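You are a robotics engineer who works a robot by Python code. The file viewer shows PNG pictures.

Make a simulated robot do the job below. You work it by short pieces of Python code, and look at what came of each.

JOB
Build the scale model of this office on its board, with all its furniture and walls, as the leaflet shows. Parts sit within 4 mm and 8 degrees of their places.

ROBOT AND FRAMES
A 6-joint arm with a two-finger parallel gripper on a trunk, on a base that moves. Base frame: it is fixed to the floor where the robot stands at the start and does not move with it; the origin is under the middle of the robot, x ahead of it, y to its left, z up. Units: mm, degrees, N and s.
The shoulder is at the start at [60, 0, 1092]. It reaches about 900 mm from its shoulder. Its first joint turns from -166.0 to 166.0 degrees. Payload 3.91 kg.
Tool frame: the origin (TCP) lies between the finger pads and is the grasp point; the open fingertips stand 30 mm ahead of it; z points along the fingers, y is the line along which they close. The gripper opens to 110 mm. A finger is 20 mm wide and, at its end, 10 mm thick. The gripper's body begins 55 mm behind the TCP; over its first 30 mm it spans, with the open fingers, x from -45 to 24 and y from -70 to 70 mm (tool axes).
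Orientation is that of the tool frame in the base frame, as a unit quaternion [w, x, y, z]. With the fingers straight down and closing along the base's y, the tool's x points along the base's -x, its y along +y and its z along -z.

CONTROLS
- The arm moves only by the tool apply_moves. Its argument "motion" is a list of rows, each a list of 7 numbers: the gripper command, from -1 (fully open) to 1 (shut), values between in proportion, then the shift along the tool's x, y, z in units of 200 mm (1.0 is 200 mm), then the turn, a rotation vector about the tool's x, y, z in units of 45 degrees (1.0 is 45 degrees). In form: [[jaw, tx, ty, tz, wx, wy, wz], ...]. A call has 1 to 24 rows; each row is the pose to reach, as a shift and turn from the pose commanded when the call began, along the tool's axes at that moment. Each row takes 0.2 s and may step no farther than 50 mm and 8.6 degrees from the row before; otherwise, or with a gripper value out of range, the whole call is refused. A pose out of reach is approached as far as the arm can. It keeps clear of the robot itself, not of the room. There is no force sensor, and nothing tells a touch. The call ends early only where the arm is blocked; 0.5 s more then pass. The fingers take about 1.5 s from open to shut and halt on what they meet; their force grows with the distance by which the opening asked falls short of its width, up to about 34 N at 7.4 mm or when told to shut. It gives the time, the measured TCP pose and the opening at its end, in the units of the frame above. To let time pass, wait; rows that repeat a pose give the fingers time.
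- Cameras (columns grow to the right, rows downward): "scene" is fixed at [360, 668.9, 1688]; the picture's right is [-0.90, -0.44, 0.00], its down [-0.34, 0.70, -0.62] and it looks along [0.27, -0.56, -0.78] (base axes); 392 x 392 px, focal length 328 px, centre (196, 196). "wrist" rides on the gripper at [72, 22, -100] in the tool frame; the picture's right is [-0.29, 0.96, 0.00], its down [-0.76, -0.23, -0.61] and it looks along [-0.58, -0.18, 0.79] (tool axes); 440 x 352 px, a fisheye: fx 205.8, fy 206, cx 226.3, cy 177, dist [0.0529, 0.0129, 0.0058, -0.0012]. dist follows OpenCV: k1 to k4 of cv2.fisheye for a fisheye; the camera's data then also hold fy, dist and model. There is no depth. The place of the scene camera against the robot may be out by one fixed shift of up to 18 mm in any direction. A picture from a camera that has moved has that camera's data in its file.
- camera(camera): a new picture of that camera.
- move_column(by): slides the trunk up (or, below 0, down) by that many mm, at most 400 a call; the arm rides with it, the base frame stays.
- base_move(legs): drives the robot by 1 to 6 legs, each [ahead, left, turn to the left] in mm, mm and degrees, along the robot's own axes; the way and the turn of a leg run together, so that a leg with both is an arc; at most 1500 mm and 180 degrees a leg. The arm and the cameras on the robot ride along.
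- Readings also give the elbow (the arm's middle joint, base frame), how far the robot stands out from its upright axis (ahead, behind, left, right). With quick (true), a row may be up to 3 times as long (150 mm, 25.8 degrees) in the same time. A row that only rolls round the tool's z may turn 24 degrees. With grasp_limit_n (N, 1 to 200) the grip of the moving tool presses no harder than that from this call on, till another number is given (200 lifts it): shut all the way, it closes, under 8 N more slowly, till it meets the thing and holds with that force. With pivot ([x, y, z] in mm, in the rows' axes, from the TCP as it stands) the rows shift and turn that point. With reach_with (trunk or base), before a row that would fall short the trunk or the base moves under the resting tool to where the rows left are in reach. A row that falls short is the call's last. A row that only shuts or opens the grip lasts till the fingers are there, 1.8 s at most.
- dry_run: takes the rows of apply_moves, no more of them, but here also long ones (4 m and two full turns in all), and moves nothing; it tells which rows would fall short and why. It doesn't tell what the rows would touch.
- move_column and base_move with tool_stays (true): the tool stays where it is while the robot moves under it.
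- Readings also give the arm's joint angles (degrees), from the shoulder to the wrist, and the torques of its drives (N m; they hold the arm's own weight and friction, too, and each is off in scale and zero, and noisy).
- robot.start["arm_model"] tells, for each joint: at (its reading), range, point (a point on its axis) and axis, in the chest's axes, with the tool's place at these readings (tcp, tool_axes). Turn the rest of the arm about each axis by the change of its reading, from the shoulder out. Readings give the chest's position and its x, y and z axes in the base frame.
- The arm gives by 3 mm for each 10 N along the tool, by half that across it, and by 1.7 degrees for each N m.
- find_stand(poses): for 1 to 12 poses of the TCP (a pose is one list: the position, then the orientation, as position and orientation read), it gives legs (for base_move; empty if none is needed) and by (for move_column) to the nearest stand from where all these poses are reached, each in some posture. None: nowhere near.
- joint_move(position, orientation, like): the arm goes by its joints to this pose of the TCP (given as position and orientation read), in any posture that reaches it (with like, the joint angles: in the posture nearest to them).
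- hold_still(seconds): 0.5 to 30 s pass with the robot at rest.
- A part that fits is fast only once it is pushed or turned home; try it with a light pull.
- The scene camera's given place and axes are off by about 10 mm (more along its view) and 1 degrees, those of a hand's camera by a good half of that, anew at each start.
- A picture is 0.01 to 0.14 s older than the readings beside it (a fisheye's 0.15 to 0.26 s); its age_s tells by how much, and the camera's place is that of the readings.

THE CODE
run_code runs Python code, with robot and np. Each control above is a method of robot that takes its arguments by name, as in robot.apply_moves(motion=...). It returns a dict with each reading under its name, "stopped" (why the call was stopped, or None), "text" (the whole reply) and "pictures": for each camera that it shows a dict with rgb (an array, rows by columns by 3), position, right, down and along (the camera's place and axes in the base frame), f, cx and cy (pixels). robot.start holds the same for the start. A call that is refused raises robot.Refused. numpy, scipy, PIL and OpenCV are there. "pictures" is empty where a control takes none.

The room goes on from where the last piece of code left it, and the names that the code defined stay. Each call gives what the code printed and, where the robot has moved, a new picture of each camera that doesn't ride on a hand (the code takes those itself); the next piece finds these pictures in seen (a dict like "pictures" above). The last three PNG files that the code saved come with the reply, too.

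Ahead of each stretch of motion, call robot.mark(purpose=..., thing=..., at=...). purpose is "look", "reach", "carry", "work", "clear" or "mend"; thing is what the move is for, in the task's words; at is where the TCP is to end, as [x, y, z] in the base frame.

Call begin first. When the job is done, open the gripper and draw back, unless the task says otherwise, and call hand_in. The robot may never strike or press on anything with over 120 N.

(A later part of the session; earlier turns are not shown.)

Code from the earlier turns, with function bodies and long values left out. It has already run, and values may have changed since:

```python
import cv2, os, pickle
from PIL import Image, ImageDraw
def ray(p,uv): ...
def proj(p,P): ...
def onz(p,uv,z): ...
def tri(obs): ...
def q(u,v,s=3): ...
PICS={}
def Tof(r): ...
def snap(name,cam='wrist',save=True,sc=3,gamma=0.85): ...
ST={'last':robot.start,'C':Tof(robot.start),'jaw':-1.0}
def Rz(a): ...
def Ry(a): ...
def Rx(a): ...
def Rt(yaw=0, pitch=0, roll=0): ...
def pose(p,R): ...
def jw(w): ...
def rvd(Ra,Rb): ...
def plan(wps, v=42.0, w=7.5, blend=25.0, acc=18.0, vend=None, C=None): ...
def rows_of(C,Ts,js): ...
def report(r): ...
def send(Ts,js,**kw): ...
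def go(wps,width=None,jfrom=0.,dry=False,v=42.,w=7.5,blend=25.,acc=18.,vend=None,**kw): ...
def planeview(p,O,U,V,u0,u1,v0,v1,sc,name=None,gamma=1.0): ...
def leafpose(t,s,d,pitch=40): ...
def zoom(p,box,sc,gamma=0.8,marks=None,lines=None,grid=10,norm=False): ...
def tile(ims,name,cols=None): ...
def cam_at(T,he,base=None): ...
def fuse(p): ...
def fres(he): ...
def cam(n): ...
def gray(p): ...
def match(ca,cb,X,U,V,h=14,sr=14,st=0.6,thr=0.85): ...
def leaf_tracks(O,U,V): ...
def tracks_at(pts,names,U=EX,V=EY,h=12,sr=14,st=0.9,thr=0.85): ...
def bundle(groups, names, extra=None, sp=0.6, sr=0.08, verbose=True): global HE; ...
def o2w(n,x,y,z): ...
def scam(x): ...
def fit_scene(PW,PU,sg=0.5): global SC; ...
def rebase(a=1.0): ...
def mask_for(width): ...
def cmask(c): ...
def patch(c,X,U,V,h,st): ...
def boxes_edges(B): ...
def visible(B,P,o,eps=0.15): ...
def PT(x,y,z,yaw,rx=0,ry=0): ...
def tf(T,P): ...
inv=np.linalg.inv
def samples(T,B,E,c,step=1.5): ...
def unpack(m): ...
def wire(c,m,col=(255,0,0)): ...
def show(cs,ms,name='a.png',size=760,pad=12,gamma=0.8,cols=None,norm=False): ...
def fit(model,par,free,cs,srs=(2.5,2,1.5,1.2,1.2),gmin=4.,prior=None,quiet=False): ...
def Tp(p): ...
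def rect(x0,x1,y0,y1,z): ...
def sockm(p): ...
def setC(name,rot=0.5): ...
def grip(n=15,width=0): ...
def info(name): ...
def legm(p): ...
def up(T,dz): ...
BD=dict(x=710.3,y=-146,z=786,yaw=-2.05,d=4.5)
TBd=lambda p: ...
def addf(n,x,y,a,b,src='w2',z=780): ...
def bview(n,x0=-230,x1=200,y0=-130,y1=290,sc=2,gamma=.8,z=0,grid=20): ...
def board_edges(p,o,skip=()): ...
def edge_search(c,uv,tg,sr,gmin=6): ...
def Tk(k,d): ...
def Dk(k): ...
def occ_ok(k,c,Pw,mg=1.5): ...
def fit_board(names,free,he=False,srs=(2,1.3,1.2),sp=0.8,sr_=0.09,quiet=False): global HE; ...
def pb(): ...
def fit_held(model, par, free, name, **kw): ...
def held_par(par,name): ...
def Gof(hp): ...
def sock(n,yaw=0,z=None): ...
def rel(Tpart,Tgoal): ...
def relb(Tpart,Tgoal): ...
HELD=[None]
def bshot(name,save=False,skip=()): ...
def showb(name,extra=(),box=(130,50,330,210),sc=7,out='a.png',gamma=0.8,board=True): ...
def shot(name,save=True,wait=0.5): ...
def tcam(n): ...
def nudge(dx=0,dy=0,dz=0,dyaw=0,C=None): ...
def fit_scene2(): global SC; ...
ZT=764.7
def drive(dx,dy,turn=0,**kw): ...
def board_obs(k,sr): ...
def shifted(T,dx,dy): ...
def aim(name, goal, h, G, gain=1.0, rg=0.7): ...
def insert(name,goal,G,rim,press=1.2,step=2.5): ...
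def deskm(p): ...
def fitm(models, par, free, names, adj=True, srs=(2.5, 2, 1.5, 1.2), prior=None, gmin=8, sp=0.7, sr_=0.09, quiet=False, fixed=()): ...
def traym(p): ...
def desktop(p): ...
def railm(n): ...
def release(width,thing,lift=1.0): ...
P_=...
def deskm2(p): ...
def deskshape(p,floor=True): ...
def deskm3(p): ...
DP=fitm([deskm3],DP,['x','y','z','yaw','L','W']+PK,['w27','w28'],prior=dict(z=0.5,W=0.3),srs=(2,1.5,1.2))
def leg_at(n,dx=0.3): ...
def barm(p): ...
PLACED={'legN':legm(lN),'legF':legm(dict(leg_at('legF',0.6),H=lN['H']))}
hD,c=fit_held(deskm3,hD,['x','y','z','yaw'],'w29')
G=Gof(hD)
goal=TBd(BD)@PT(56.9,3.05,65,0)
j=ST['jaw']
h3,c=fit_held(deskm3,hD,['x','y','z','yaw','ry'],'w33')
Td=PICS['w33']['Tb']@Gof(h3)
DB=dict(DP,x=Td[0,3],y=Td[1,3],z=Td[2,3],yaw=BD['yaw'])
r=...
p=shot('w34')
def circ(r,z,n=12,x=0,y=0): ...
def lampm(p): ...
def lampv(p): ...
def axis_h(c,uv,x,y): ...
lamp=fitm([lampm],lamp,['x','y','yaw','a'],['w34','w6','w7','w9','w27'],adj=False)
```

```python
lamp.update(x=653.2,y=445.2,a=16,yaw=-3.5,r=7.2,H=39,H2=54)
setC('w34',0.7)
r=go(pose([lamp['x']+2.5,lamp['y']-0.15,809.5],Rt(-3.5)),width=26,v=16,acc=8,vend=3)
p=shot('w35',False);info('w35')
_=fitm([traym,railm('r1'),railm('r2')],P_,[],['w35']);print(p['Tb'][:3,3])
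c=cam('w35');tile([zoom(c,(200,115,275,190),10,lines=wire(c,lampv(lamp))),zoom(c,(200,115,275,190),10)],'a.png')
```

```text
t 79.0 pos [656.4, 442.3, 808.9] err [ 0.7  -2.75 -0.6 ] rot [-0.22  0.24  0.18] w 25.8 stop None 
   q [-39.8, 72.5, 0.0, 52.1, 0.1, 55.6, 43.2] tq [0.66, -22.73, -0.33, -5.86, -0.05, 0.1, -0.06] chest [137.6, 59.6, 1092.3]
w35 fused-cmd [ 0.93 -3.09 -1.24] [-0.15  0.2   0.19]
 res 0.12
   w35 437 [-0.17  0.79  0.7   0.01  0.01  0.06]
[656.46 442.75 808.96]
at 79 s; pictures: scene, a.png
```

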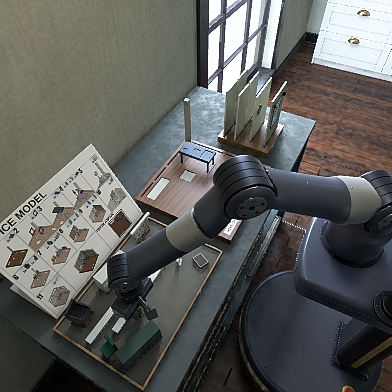

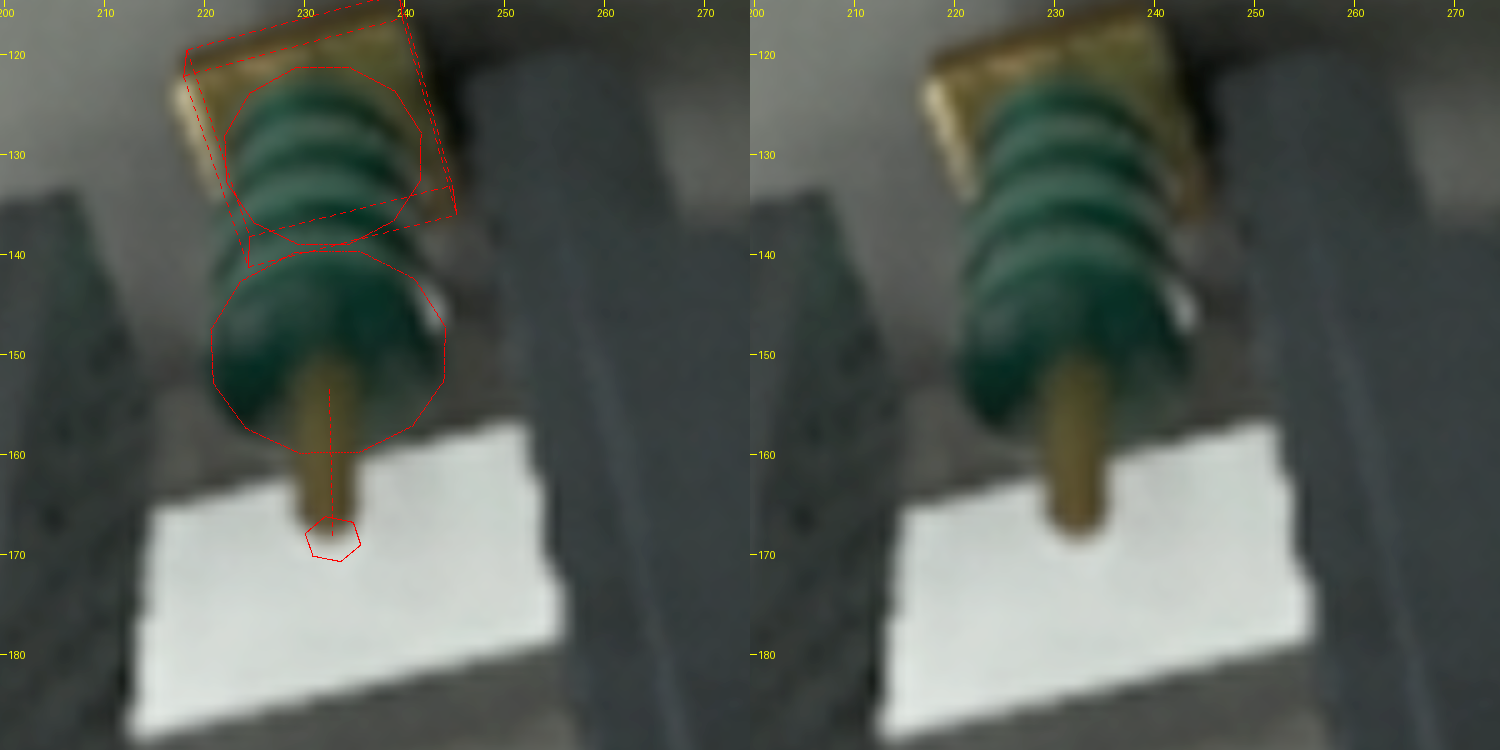

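```python
lamp.update(x=653.7,y=444.8,H2=52)
j=ST['jaw']
r=send([nudge(0,0.8),nudge(0,1.6)],[j]*2)
r=grip(12)
p=shot('w36',False,wait=0);info('w36')
_=fitm([traym,railm('r1'),railm('r2')],P_,[],['w36']);print(p['Tb'][:3,3])
c=cam('w36');tile([zoom(c,(195,110,270,185),10,0.6,lines=wire(c,lampv(lamp))),zoom(c,(195,110,270,185),10,0.6)],'a.png')
```

```text
t 80.0 pos [656.1, 443.6, 808.5] err [ 0.35 -3.05 -1.  ] rot [-0.34  0.24  0.18] w 25.8 stop None 
   q [-39.9, 72.7, 0.0, 51.6, 0.1, 55.9, 43.3] tq [0.09, -23.09, -0.18, -6.06, -0.11, 0.05, 0.0] chest [137.6, 59.6, 1092.3]
t 81.6 pos [656.2, 443.7, 808.6] err [ 0.45 -2.95 -0.9 ] rot [-0.23  0.01  0.18] w 13.8 stop None 
   q [-39.9, 72.7, 0.0, 51.7, -0.1, 55.6, 43.5] tq [-0.16, -22.74, -0.31, -5.94, -0.05, 0.03, 0.01] chest [137.6, 59.6, 1092.3]
w36 fused-cmd [ 0.61 -3.02 -1.1 ] [-0.17 -0.01  0.17]
 res 0.09
   w36 429 [ 0.46  0.74  0.48  0.03 -0.01  0.08]
[656.82 444.36 808.88]
at 82 s; pictures: scene, a.png
```

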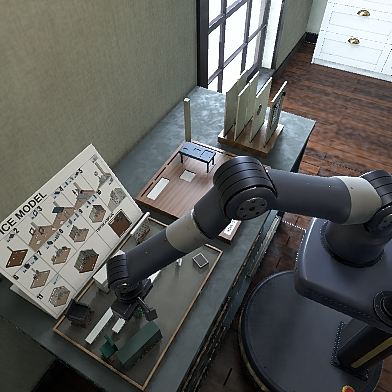

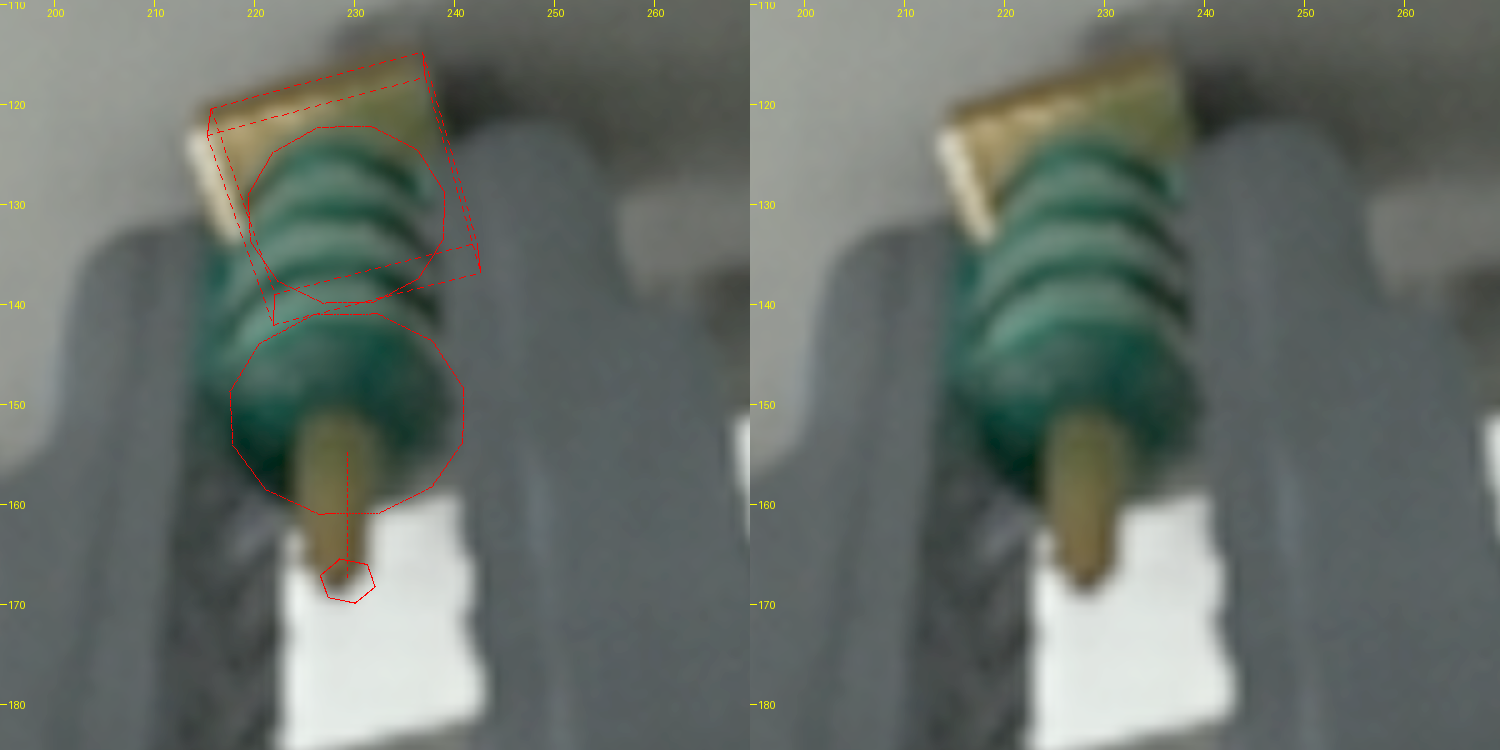

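```python
lamp.update(y=444.05);hL=held_par(lamp,'w36');print({k:round(hL[k],2) for k in('x','y','z','yaw','rx','ry')});hL.update(rx=0,ry=0)
G=Gof(hL);HELD[0]=(G,lampm(hL)[1])
def pocket(n,yaw=0,d=4.): return Tp(DB)@PT(DB[n+'x'],DB[n+'y'],-d,yaw)
goal=pocket('la');Tv=up(goal,20)@inv(G);print(Tv[:3,3])
setC('w36',0.5)
robot.mark(purpose='carry',thing='lamp foot',at=list((goal@inv(G))[:3,3].round()))
r=go([up(ST['C'],75),pose([740,130,925],Rt(-2.5)),up(shifted(Tv,-3,15),12),Tv],blend=25,vend=3)
def dshot(name,free=('x','y','yaw'),save=False,upd=True):
    global DB
    p=bshot(name,save,skip=('legN','legF'));p['placed']={k:v for k,v in PLACED.items() if k!='desk'}
    d=fitm([deskm3],DB,list(free),[name],adj=False,srs=(3,2,1.5,1.2),quiet=True);p['placed']=dict(PLACED)
    print('  desk on board',relb(Tp(d),TBd(BD)))
    if upd: DB=d;PLACED['desk']=(Tp(DB),PLACED['desk'][1])
    return p
p=dshot('w37',('x','y','z','yaw'),True)
print('lamp against pocket',relb(p['Tb']@G,pocket('la')))
c=cam('w37');tile([zoom(c,(150,70,270,190),7,0.7,lines=wire(c,(p['Tb']@G,)+lampv(hL)[1:],(0,255,0))+wire(c,deskm3(DB))),zoom(c,(150,70,270,190),7,0.7)],'a.png')
```

```text
{'x': np.float64(-3.13), 'y': np.float64(-0.38), 'z': np.float64(-44.18), 'yaw': np.float64(-0.24), 'rx': np.float64(0.15), 'ry': np.float64(0.04)}
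[ 815.92 -131.7   912.52]
t 86.7 pos [815.5, -132.1, 912.1] err [-0.42 -0.4  -0.42] rot [0.   0.11 0.  ] w 13.8 stop None 
   q [17.3, 70.1, 0.0, 36.9, -0.1, 73.2, -15.3] tq [0.13, -23.56, -0.33, -7.11, -0.09, 0.06, 0.03] chest [138.9, 57.9, 1092.7]
w37 fused-cmd [-0.46 -0.45 -0.83] [ 0.01  0.09 -0.04]
  board says [-0.66 -0.42  0.68 -0.05 -0.   -0.12]
  desk on board [55.99  3.44 64.07  0.    0.    0.06]
lamp against pocket [-1.24 -0.78 19.93 -0.05  0.09 -0.23]
at 87 s; pictures: scene, w37.png, a.png
```

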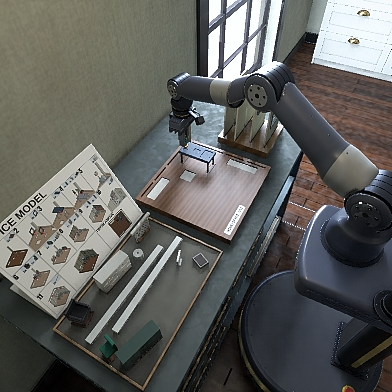

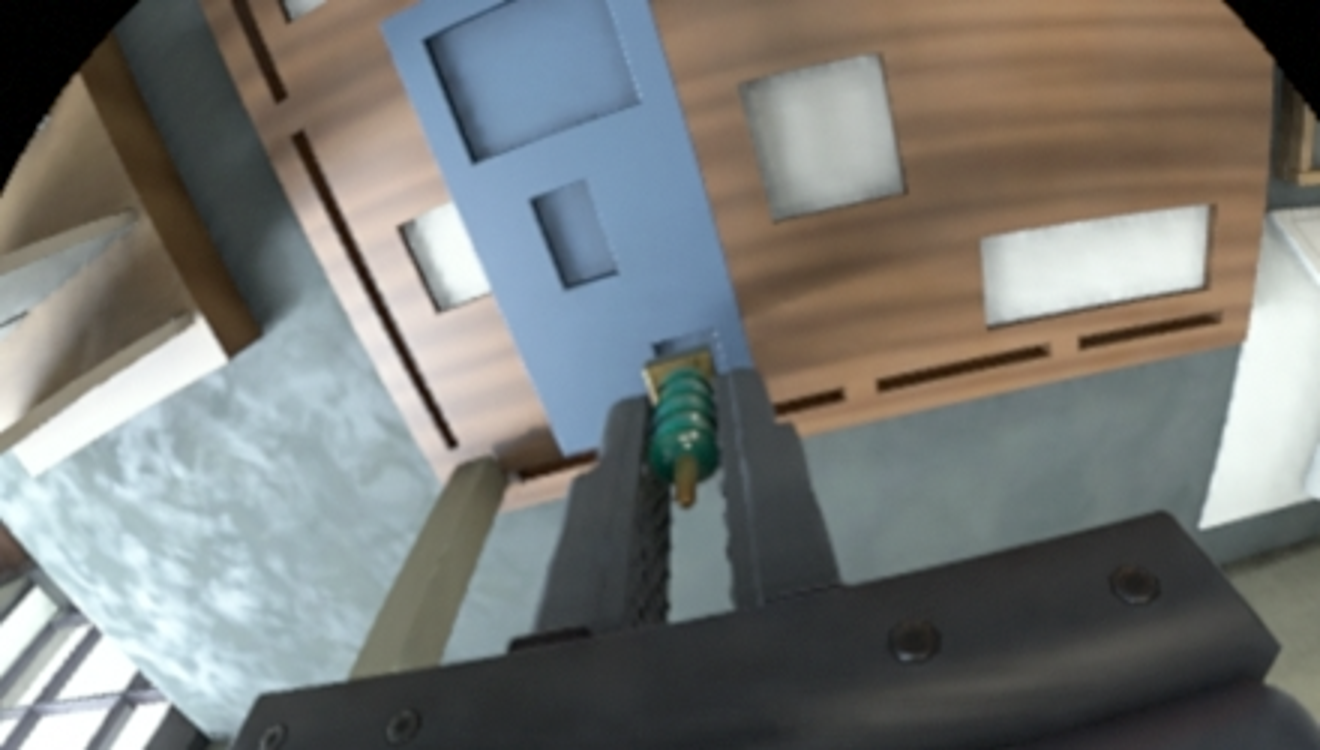

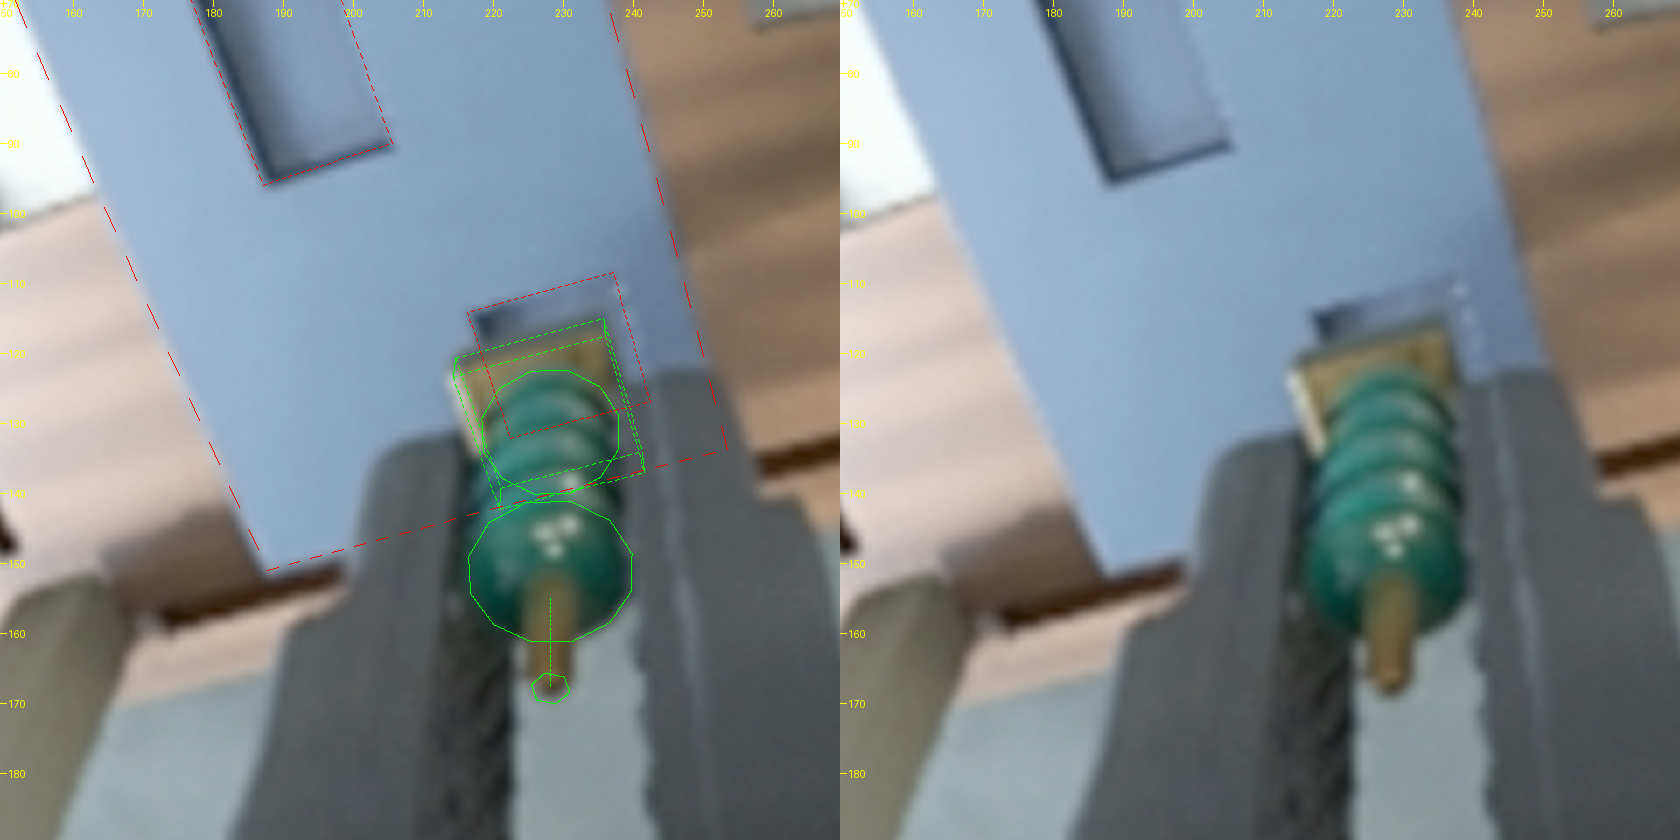

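```python
goal=pocket('la')
r=go(aim('w37',goal,6.5,G),v=5,acc=4)
p=dshot('w38');goal=pocket('la')
print('lamp against pocket',relb(p['Tb']@G,goal))
c=cam('w38');tile([zoom(c,(200,100,260,160),12,0.7,lines=wire(c,(p['Tb']@G,)+lampv(hL)[1:],(0,255,0))+wire(c,deskm3(DB))),zoom(c,(200,100,260,160),12,0.7)],'a.png')
```

```text
t 88.4 pos [816.8, -130.5, 898.2] err [-0.34  0.48 -0.9 ] rot [-0.03  0.18 -0.16] w 13.8 stop None 
   q [17.1, 71.5, 0.0, 36.4, -0.1, 72.2, -15.2] tq [0.44, -23.95, -0.23, -7.03, -0.05, 0.09, -0.05] chest [138.9, 57.9, 1092.7]
w38 fused-cmd [-0.26  0.42 -1.03] [-0.    0.19 -0.25]
  board says [-0.01 -1.01  0.82 -0.06 -0.01 -0.05]
  desk on board [56.17  3.4  64.07  0.    0.    0.06]
lamp against pocket [ 0.61  0.34  6.44 -0.03  0.11 -0.21]
at 89 s; pictures: scene, a.png
```

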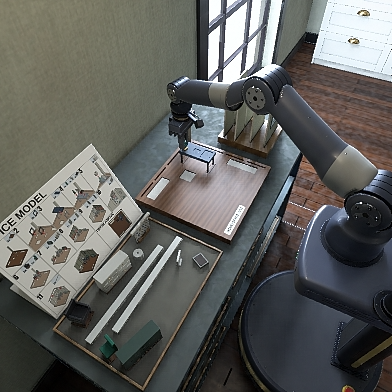

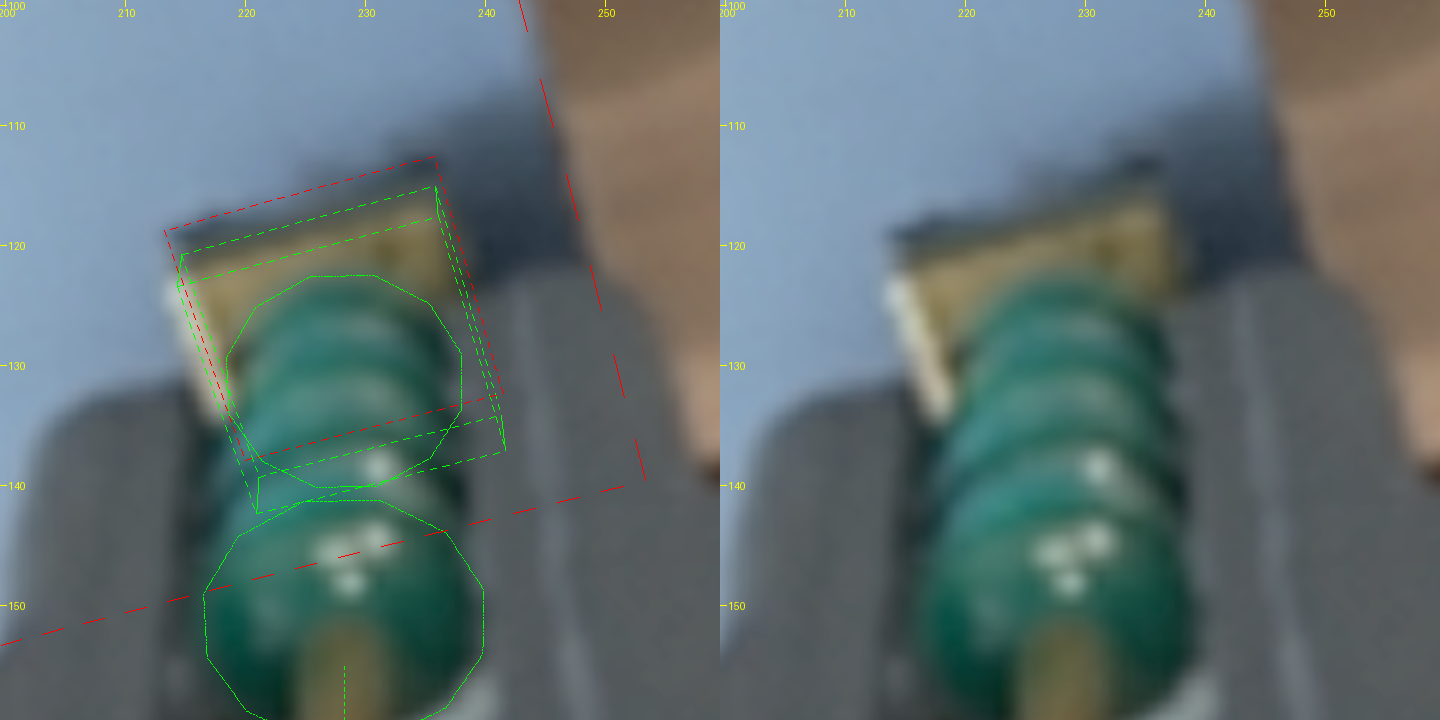

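```python
r=insert('w38',shifted(goal,0.2,0.15),G,4,press=1.5)
p=dshot('w39');goal=pocket('la')
print('lamp against pocket',relb(p['Tb']@G,goal),ST['last']['joint torques'])
c=cam('w39');tile([zoom(c,(200,100,260,160),12,0.7,lines=wire(c,(p['Tb']@G,)+lampv(hL)[1:],(0,255,0))+wire(c,deskm3(DB))),zoom(c,(200,100,260,160),12,0.7)],'a.png')
```

```text
t 90.0 pos [815.7, -130.7, 894.8] err [-0.97  0.46  3.64] rot [-0.05  0.03 -0.08] w 13.8 stop None 
   q [17.1, 71.7, 0.0, 36.6, 0.0, 71.5, -15.5] tq [0.39, -18.32, -0.39, -4.02, 0.07, -0.29, -0.08] chest [138.5, 58.6, 1091.6]
w39 fused-cmd [-1.25 -0.1   3.61] [-0.07  0.12 -0.09]
  board says [ 1.19  0.14  0.52 -0.02 -0.06 -0.04]
  desk on board [56.47  3.77 64.07  0.    0.    0.09]
lamp against pocket [ 0.18  0.37  2.84 -0.03 -0.09  0.09] [0.03, -18.31, -0.41, -4.48, 0.04, -0.11, -0.02]
at 91 s; pictures: scene, a.png
```

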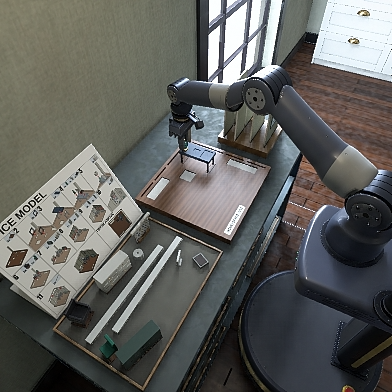

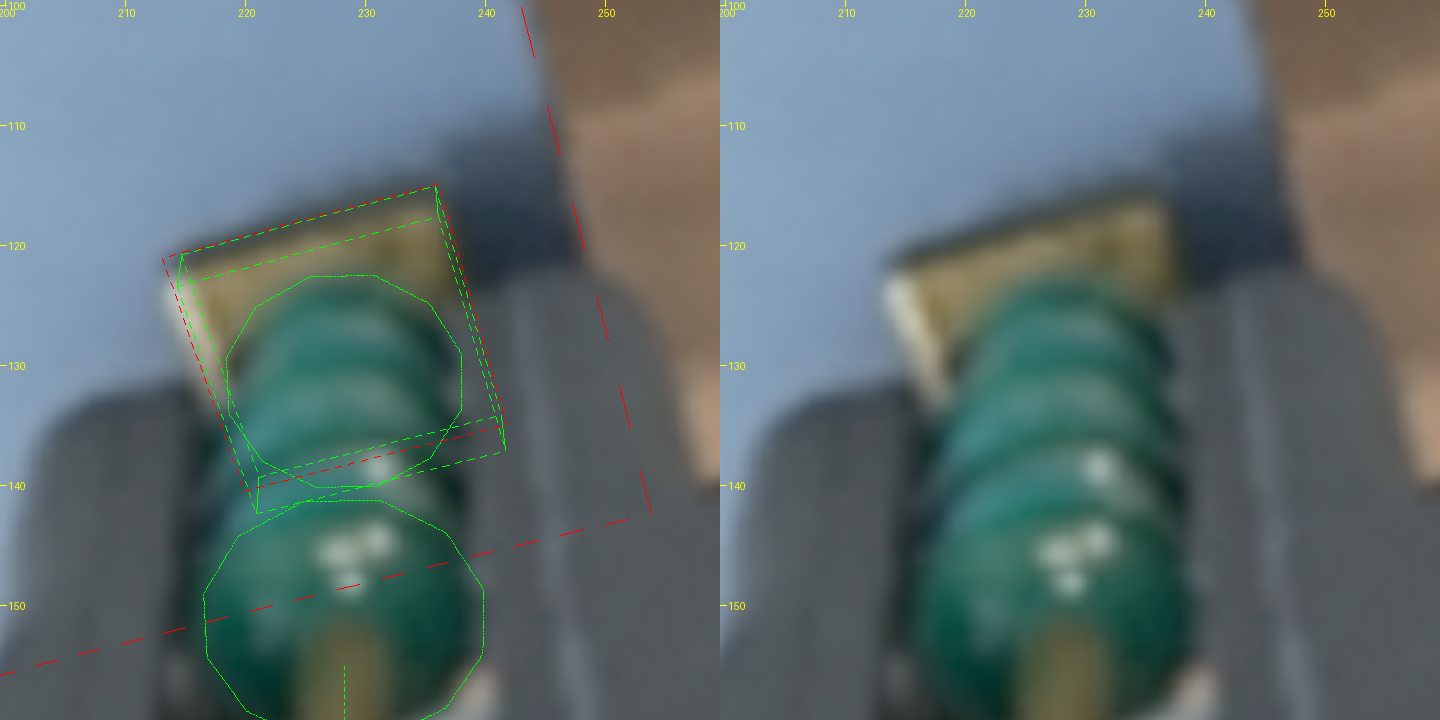

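```python
j=ST['jaw']
r=send([nudge(0,0,2.5),nudge(0.5,0,3.0),nudge(1.0,0,2.8),nudge(1.0,0,1.3),nudge(1.0,0,0)],[j]*5)
p=dshot('w40');goal=pocket('la')
print('lamp against pocket',relb(p['Tb']@G,goal),ST['last']['joint torques'])
c=cam('w40');tile([zoom(c,(200,100,260,160),12,0.7,lines=wire(c,(p['Tb']@G,)+lampv(hL)[1:],(0,255,0))+wire(c,deskm3(DB))),zoom(c,(200,100,260,160),12,0.7)],'a.png')
```

```text
t 91.7 pos [817.0, -131.1, 894.4] err [-0.67  0.09  3.24] rot [ 0.06  0.14 -0.08] w 13.8 stop None 
   q [17.2, 72.1, 0.0, 35.8, 0.1, 72.1, -15.6] tq [0.66, -18.18, -0.16, -4.91, -0.27, -0.34, -0.04] chest [138.4, 58.8, 1091.6]
w40 fused-cmd [-0.52 -0.62  2.98] [ 0.17  0.25 -0.11]
  board says [ 0.89 -0.23  0.89 -0.06 -0.06 -0.03]
  desk on board [57.41  3.26 64.07  0.    0.    0.  ]
lamp against pocket [0.58 0.22 2.58 0.16 0.06 0.17] [0.46, -18.69, -0.31, -4.87, -0.11, -0.33, -0.08]
at 92 s; pictures: scene, a.png
```

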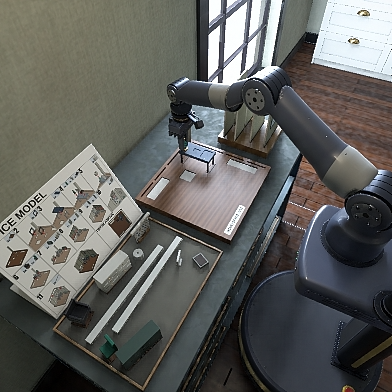

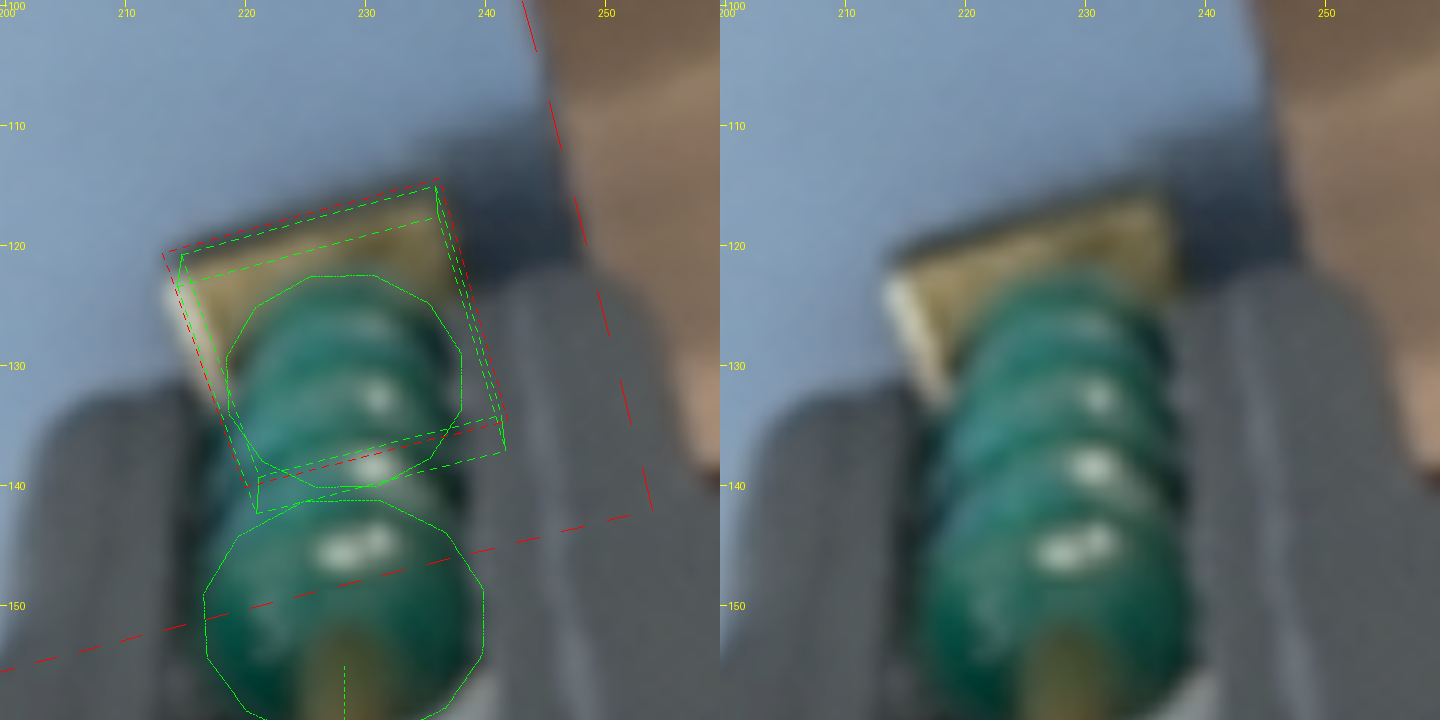

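```python
import matplotlib; matplotlib.use('Agg'); import matplotlib.pyplot as plt
def prof(c,A,B,n,rng=4,m=9):
    # mean colour across the line A-B (3D), offsets along the 3D direction n
    s=np.arange(-rng,rng+.01,0.1);P=np.linspace(A,B,m)[:,None]+s[None,:,None]*np.array(n)
    uv=proj(c,P.reshape(-1,3)).reshape(m,-1,2).astype(np.float32)
    return s,cv2.remap(c['rgb'].astype(np.float32),uv[...,0],uv[...,1],cv2.INTER_CUBIC).mean(0)
fig,ax=plt.subplots(3,3,figsize=(15,11))
for k,n in enumerate(['w37','w38','w40']):
    c=cam(n);T=PICS[n]['Tb']@G
    for i,(A,B,nn,t) in enumerate([((-8,-6,0),(-8,6,0),(1,0,0),'near bottom'),((-7,-8,5),(-3,-8,5),(0,1,0),'-y top'),((-7.5,8,5),(-5,8,5),(0,1,0),'+y top')]):
        s,v=prof(c,tf(T,A)[0],tf(T,B)[0],T[:3,:3]@nn)
        for ch,col in enumerate('rgb'): ax[k,i].plot(s,v[:,ch],col)
        ax[k,i].plot(s,v[:,2]-v[:,0]*0.6,'k');ax[k,i].set_title(n+' '+t);ax[k,i].grid()
plt.tight_layout();plt.savefig('a.png',dpi=100);plt.close()
c=cam('w37');T=Tp(DB)
tile([zoom(PICS['w37'],(170,55,215,100),16,norm=True),zoom(PICS['w32'],(200,130,245,175),16,norm=True)],'b.png')
```

```text
Traceback (most recent call last):
  File "code66", line 2, in <module>
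    import matplotlib; matplotlib.use('Agg'); import matplotlib.pyplot as plt
    ^^^^^^^^^^^^^^^^^
ModuleNotFoundError: No module named 'matplotlib'
at 92 s; pictures: none, as the robot has not moved
```

```python
def prof(c,A,B,n,rng=4,m=9):
    s=np.arange(-rng,rng+.01,0.1);P=np.linspace(A,B,m)[:,None]+s[None,:,None]*np.array(n)
    uv=proj(c,P.reshape(-1,3)).reshape(m,-1,2).astype(np.float32)
    return s,cv2.remap(c['rgb'].astype(np.float32),uv[...,0],uv[...,1],cv2.INTER_CUBIC).mean(0)
def plot(s,v,title,W=480,H=300):
    I=Image.new('RGB',(W,H),'white');d=ImageDraw.Draw(I);fx=lambda a:(a-s[0])/(s[-1]-s[0])*(W-20)+10;fy=lambda b:H-15-b/255*(H-30)
    for a in range(int(np.ceil(s[0])),int(s[-1])+1): d.line([(fx(a),0),(fx(a),H-15)],fill=(200,200,200) if a else (90,90,90));d.text((fx(a)-3,H-13),str(a),fill='black')
    for ch,col in enumerate(['red','green','blue']): d.line([(fx(a),fy(b)) for a,b in zip(s,v[:,ch])],fill=col,width=2)
    d.text((12,2),title,fill='black');return I
ims=[]
for k,n in enumerate(['w37','w38','w40']):
    c=cam(n);T=PICS[n]['Tb']@G
    for i,(A,B,nn,t) in enumerate([((-8,-6,0),(-8,6,0),(1,0,0),'near bottom'),((-7,-8,5),(-3,-8,5),(0,1,0),'-y top'),((-7.5,8,5),(-5,8,5),(0,1,0),'+y top')]):
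        ims.append(plot(*prof(c,tf(T,A)[0],tf(T,B)[0],T[:3,:3]@nn),n+' '+t))
tile(ims,'a.png',3)
tile([zoom(PICS['w37'],(170,55,215,100),16,norm=True),zoom(PICS['w32'],(200,130,245,175),16,norm=True)],'b.png')
```

```text
at 92 s; pictures: a.png, b.png
```

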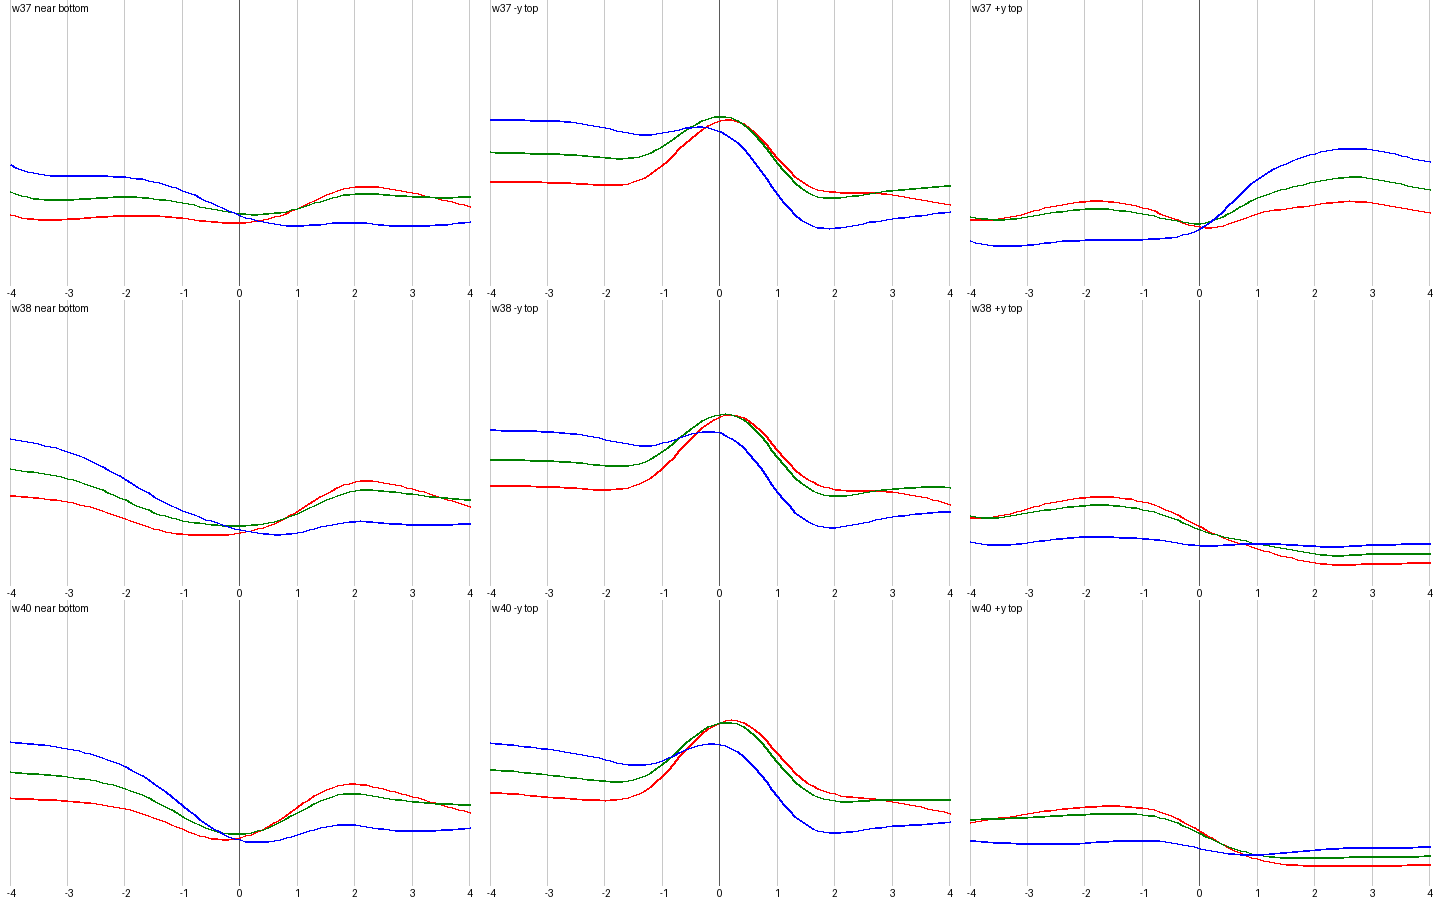

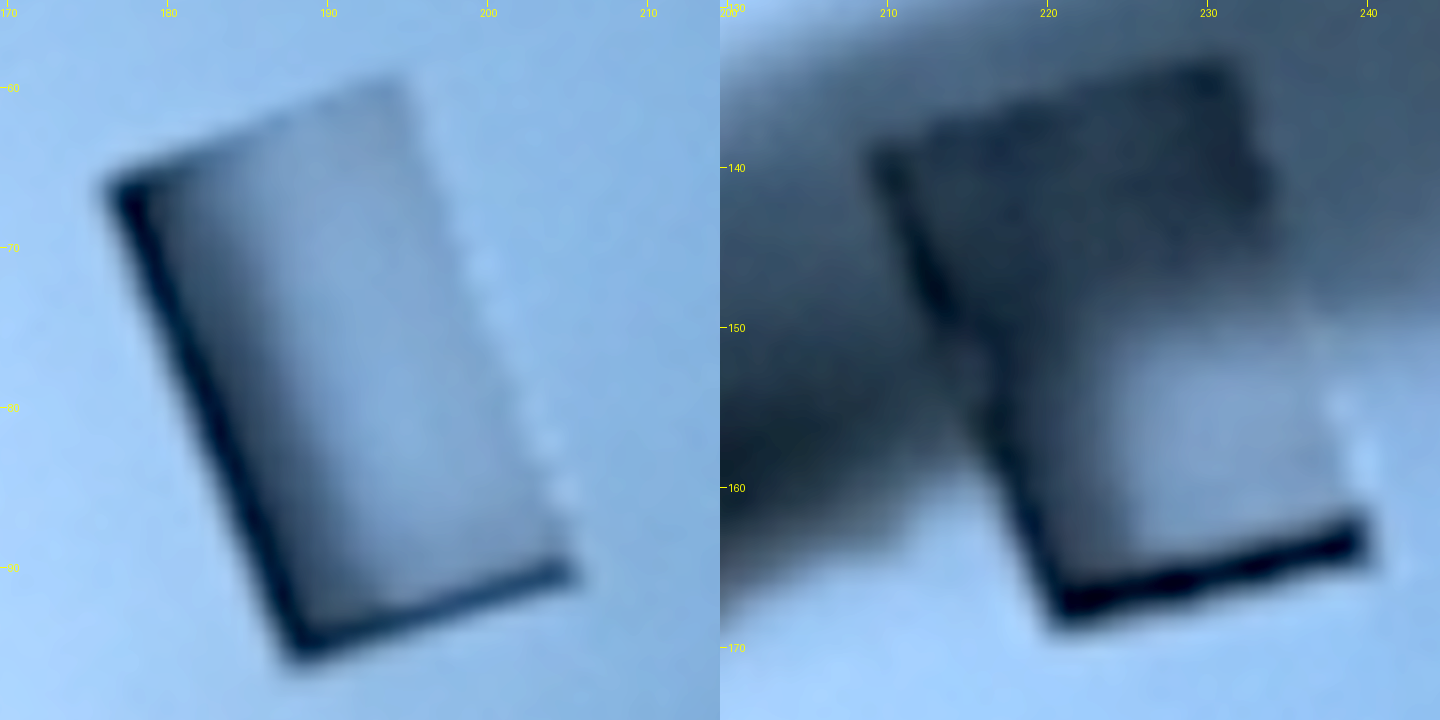

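```python
ims=[]
def pocket_profiles(c,T,p,n,name,frac=(-0.3,0.3),fy=None):
    x,y,a,b=[p[n+k] for k in 'xyab'];out=[];fy=fy or frac
    for A,B,nn,t in[((x-a/2,y+frac[0]*b,0),(x-a/2,y+frac[1]*b,0),(1,0,0),'-x'),((x+a/2,y+frac[0]*b,0),(x+a/2,y+frac[1]*b,0),(1,0,0),'+x'),((x+fy[0]*a,y-b/2,0),(x+fy[1]*a,y-b/2,0),(0,1,0),'-y'),((x+fy[0]*a,y+b/2,0),(x+fy[1]*a,y+b/2,0),(0,1,0),'+y')]:
        out.append(plot(*prof(c,tf(T,A)[0],tf(T,B)[0],T[:3,:3]@nn),name+' '+n+' '+t,400,260))
    return out
ims+=pocket_profiles(cam('w27'),Tp(DP),DP,'la','w27')
ims+=pocket_profiles(tcam('w29'),Tp(hD),DP,'la','w29')
d37=fitm([deskm3],DB,['x','y','yaw'],['w37'],adj=False,quiet=True) if False else None
T37=TBd(BD)@PT(55.99,3.44,64.07,0.06)
ims+=pocket_profiles(cam('w37'),T37,DP,'la','w37',fy=(-0.42,-0.28))
tile(ims,'a.png',4)
```

```text
at 92 s; pictures: a.png
```

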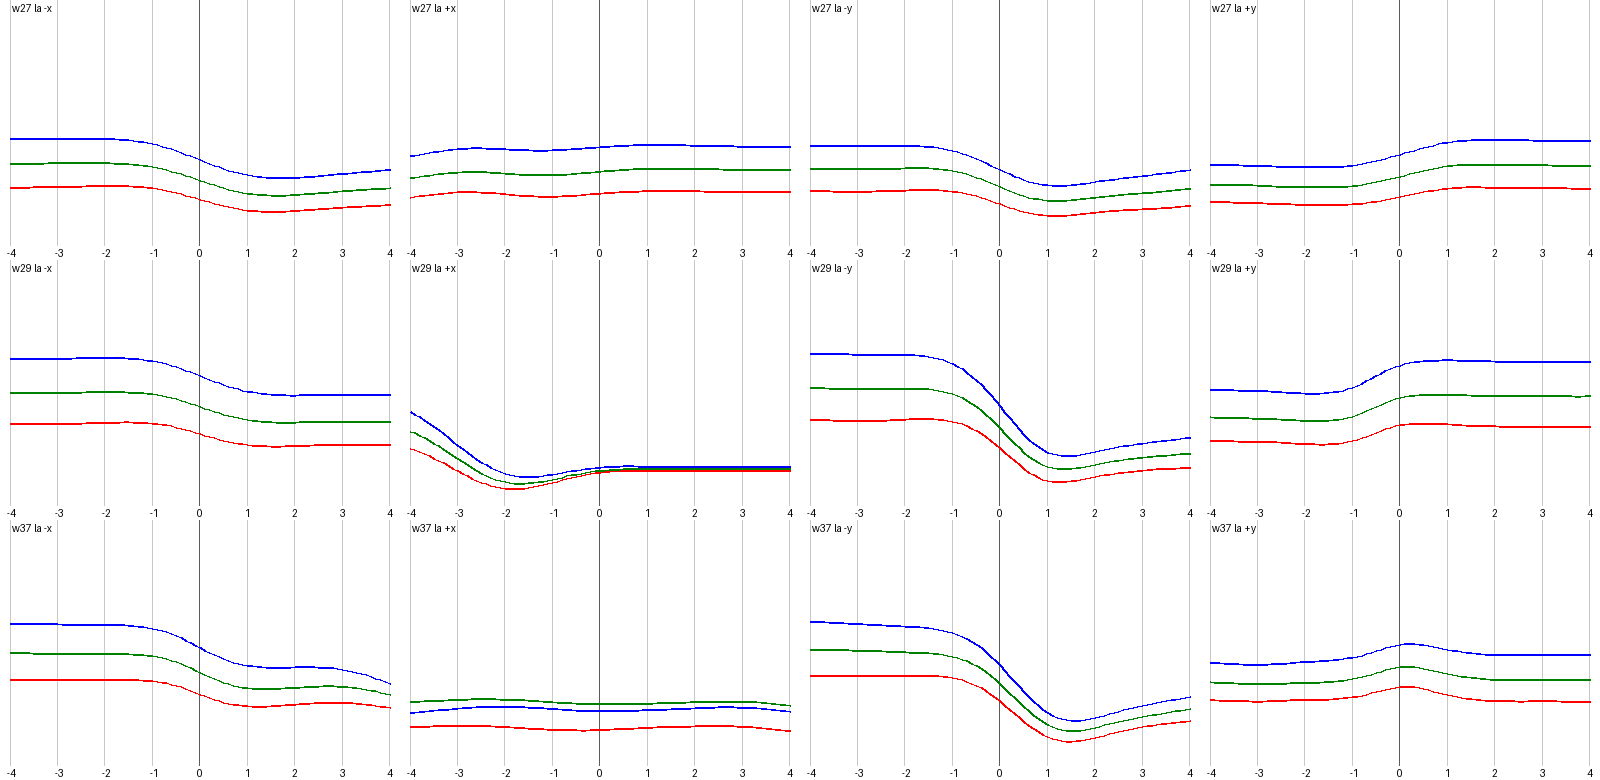

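```python
def edgepos(c,A,B,nn,f,rng=2.5,sign=1):
    s,v=prof(c,A,B,nn,rng,5);g=np.gradient(f(v))*sign;k=g.argmax();w=np.maximum(g-0.6*g[k],0);w[np.abs(s-s[k])>1.2]=0;return (w@s)/w.sum()
for n in('w36','w37','w38','w40'):
    c=cam(n);T=PICS[n]['Tb']@G;e=[edgepos(c,tf(T,(-7.5,y-1,0))[0],tf(T,(-7.5,y+1,0))[0],T[:3,0],lambda v:v[:,0]-v[:,2]) for y in(-5,-2.5,0,2.5,5)]
    print(n,np.array(e),'turn',-np.degrees(np.polyfit([-5,-2.5,0,2.5,5],e,1)[0]))
```

```text
w36 [-0.22 -0.22 -0.56 -1.12 -1.37] turn 7.355850984902779
w37 [-0.    0.27  0.07  0.04  0.03] turn 0.366188833765583
w38 [ 0.23 -0.02 -0.18  0.09  0.19] turn -0.04574437729549513
w40 [-0.22 -0.32 -0.48 -0.6  -0.72] turn 2.9378114390358485
at 92 s; pictures: none, as the robot has not moved
```

```python
r=send([nudge(0,0,3),nudge(0.2,-0.2,5.2,-0.3)],[j]*2)
p=dshot('w41');goal=pocket('la')
print('lamp against pocket',relb(p['Tb']@G,goal),ST['last']['joint torques'])
c=cam('w41');tile([zoom(c,(200,100,260,160),12,0.7,lines=wire(c,(p['Tb']@G,)+lampv(hL)[1:],(0,255,0))+wire(c,deskm3(DB))),zoom(c,(200,100,260,160),12,0.7)],'a.png')
```

```text
t 92.8 pos [817.7, -131.7, 894.6] err [-0.16 -0.3  -1.76] rot [0.29 0.25 0.22] w 13.8 stop None 
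   q [17.2, 72.0, 0.0, 35.9, 0.2, 72.2, -15.7] tq [0.72, -24.21, -0.37, -6.44, -0.11, -0.16, -0.09] chest [139.0, 58.5, 1091.3]
w41 fused-cmd [-0.75 -0.65 -1.53] [ 0.14  0.19 -0.23]
  board says [ 0.87 -0.63  0.34 -0.08 -0.05  0.35]
  desk on board [56.52  3.21 64.07  0.    0.   -0.1 ]
lamp against pocket [ 1.44 -0.32  2.72  0.1   0.    0.24] [0.66, -23.76, -0.26, -6.97, -0.15, 0.04, -0.06]
at 93 s; pictures: scene, a.png
```

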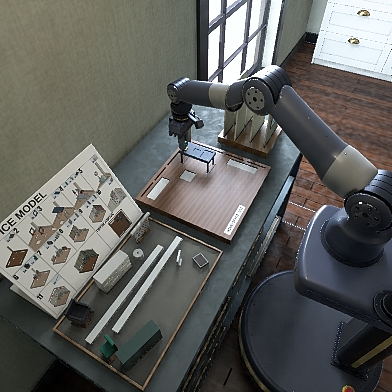

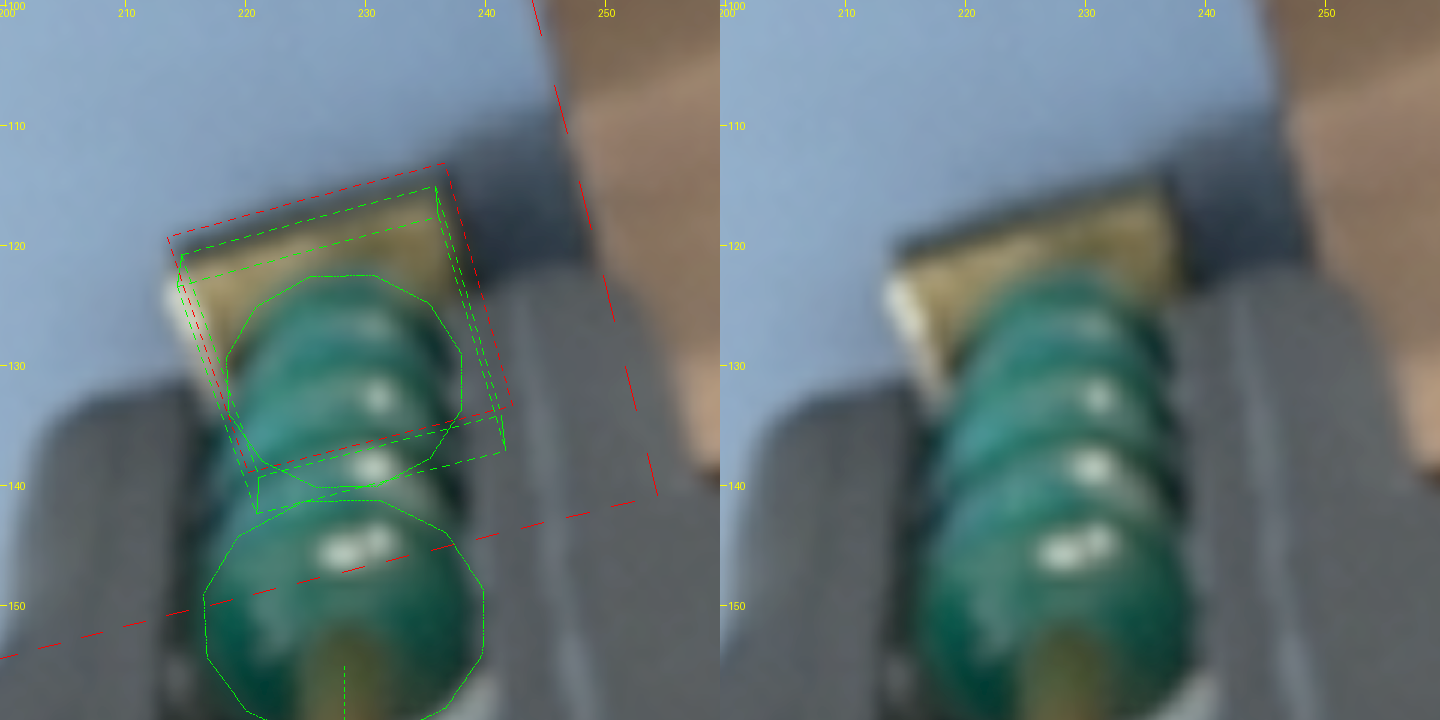

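```python
r=send([nudge(-0.3,0.15,0),nudge(-0.55,0.25,-0.6),nudge(-0.55,0.25,-2.2),nudge(-0.55,0.25,-4.2)],[j]*4)
p=dshot('w42');goal=pocket('la')
print('lamp against pocket',relb(p['Tb']@G,goal),ST['last']['joint torques'])
c=cam('w42');tile([zoom(c,(200,100,260,160),12,0.7,lines=wire(c,(p['Tb']@G,)+lampv(hL)[1:],(0,255,0))+wire(c,deskm3(DB))),zoom(c,(200,100,260,160),12,0.7)],'a.png')
```

```text
t 94.4 pos [816.5, -131.7, 892.3] err [-0.82 -0.57  0.14] rot [ 0.06  0.14 -0.35] w 13.8 stop None 
   q [17.2, 72.1, 0.0, 36.3, 0.1, 71.6, -15.1] tq [-0.05, -23.89, -0.44, -6.99, -0.07, -0.03, 0.01] chest [139.2, 57.8, 1092.2]
w42 fused-cmd [-0.91 -0.39 -0.16] [ 0.06  0.12 -0.32]
  board says [ 1.07 -0.04  0.44 -0.01 -0.02 -0.02]
  desk on board [55.77  3.51 64.07  0.    0.    0.22]
lamp against pocket [ 1.77  0.25 -0.01  0.1  -0.05 -0.55] [0.2, -24.25, -0.27, -6.87, -0.06, 0.01, -0.02]
at 95 s; pictures: scene, a.png
```

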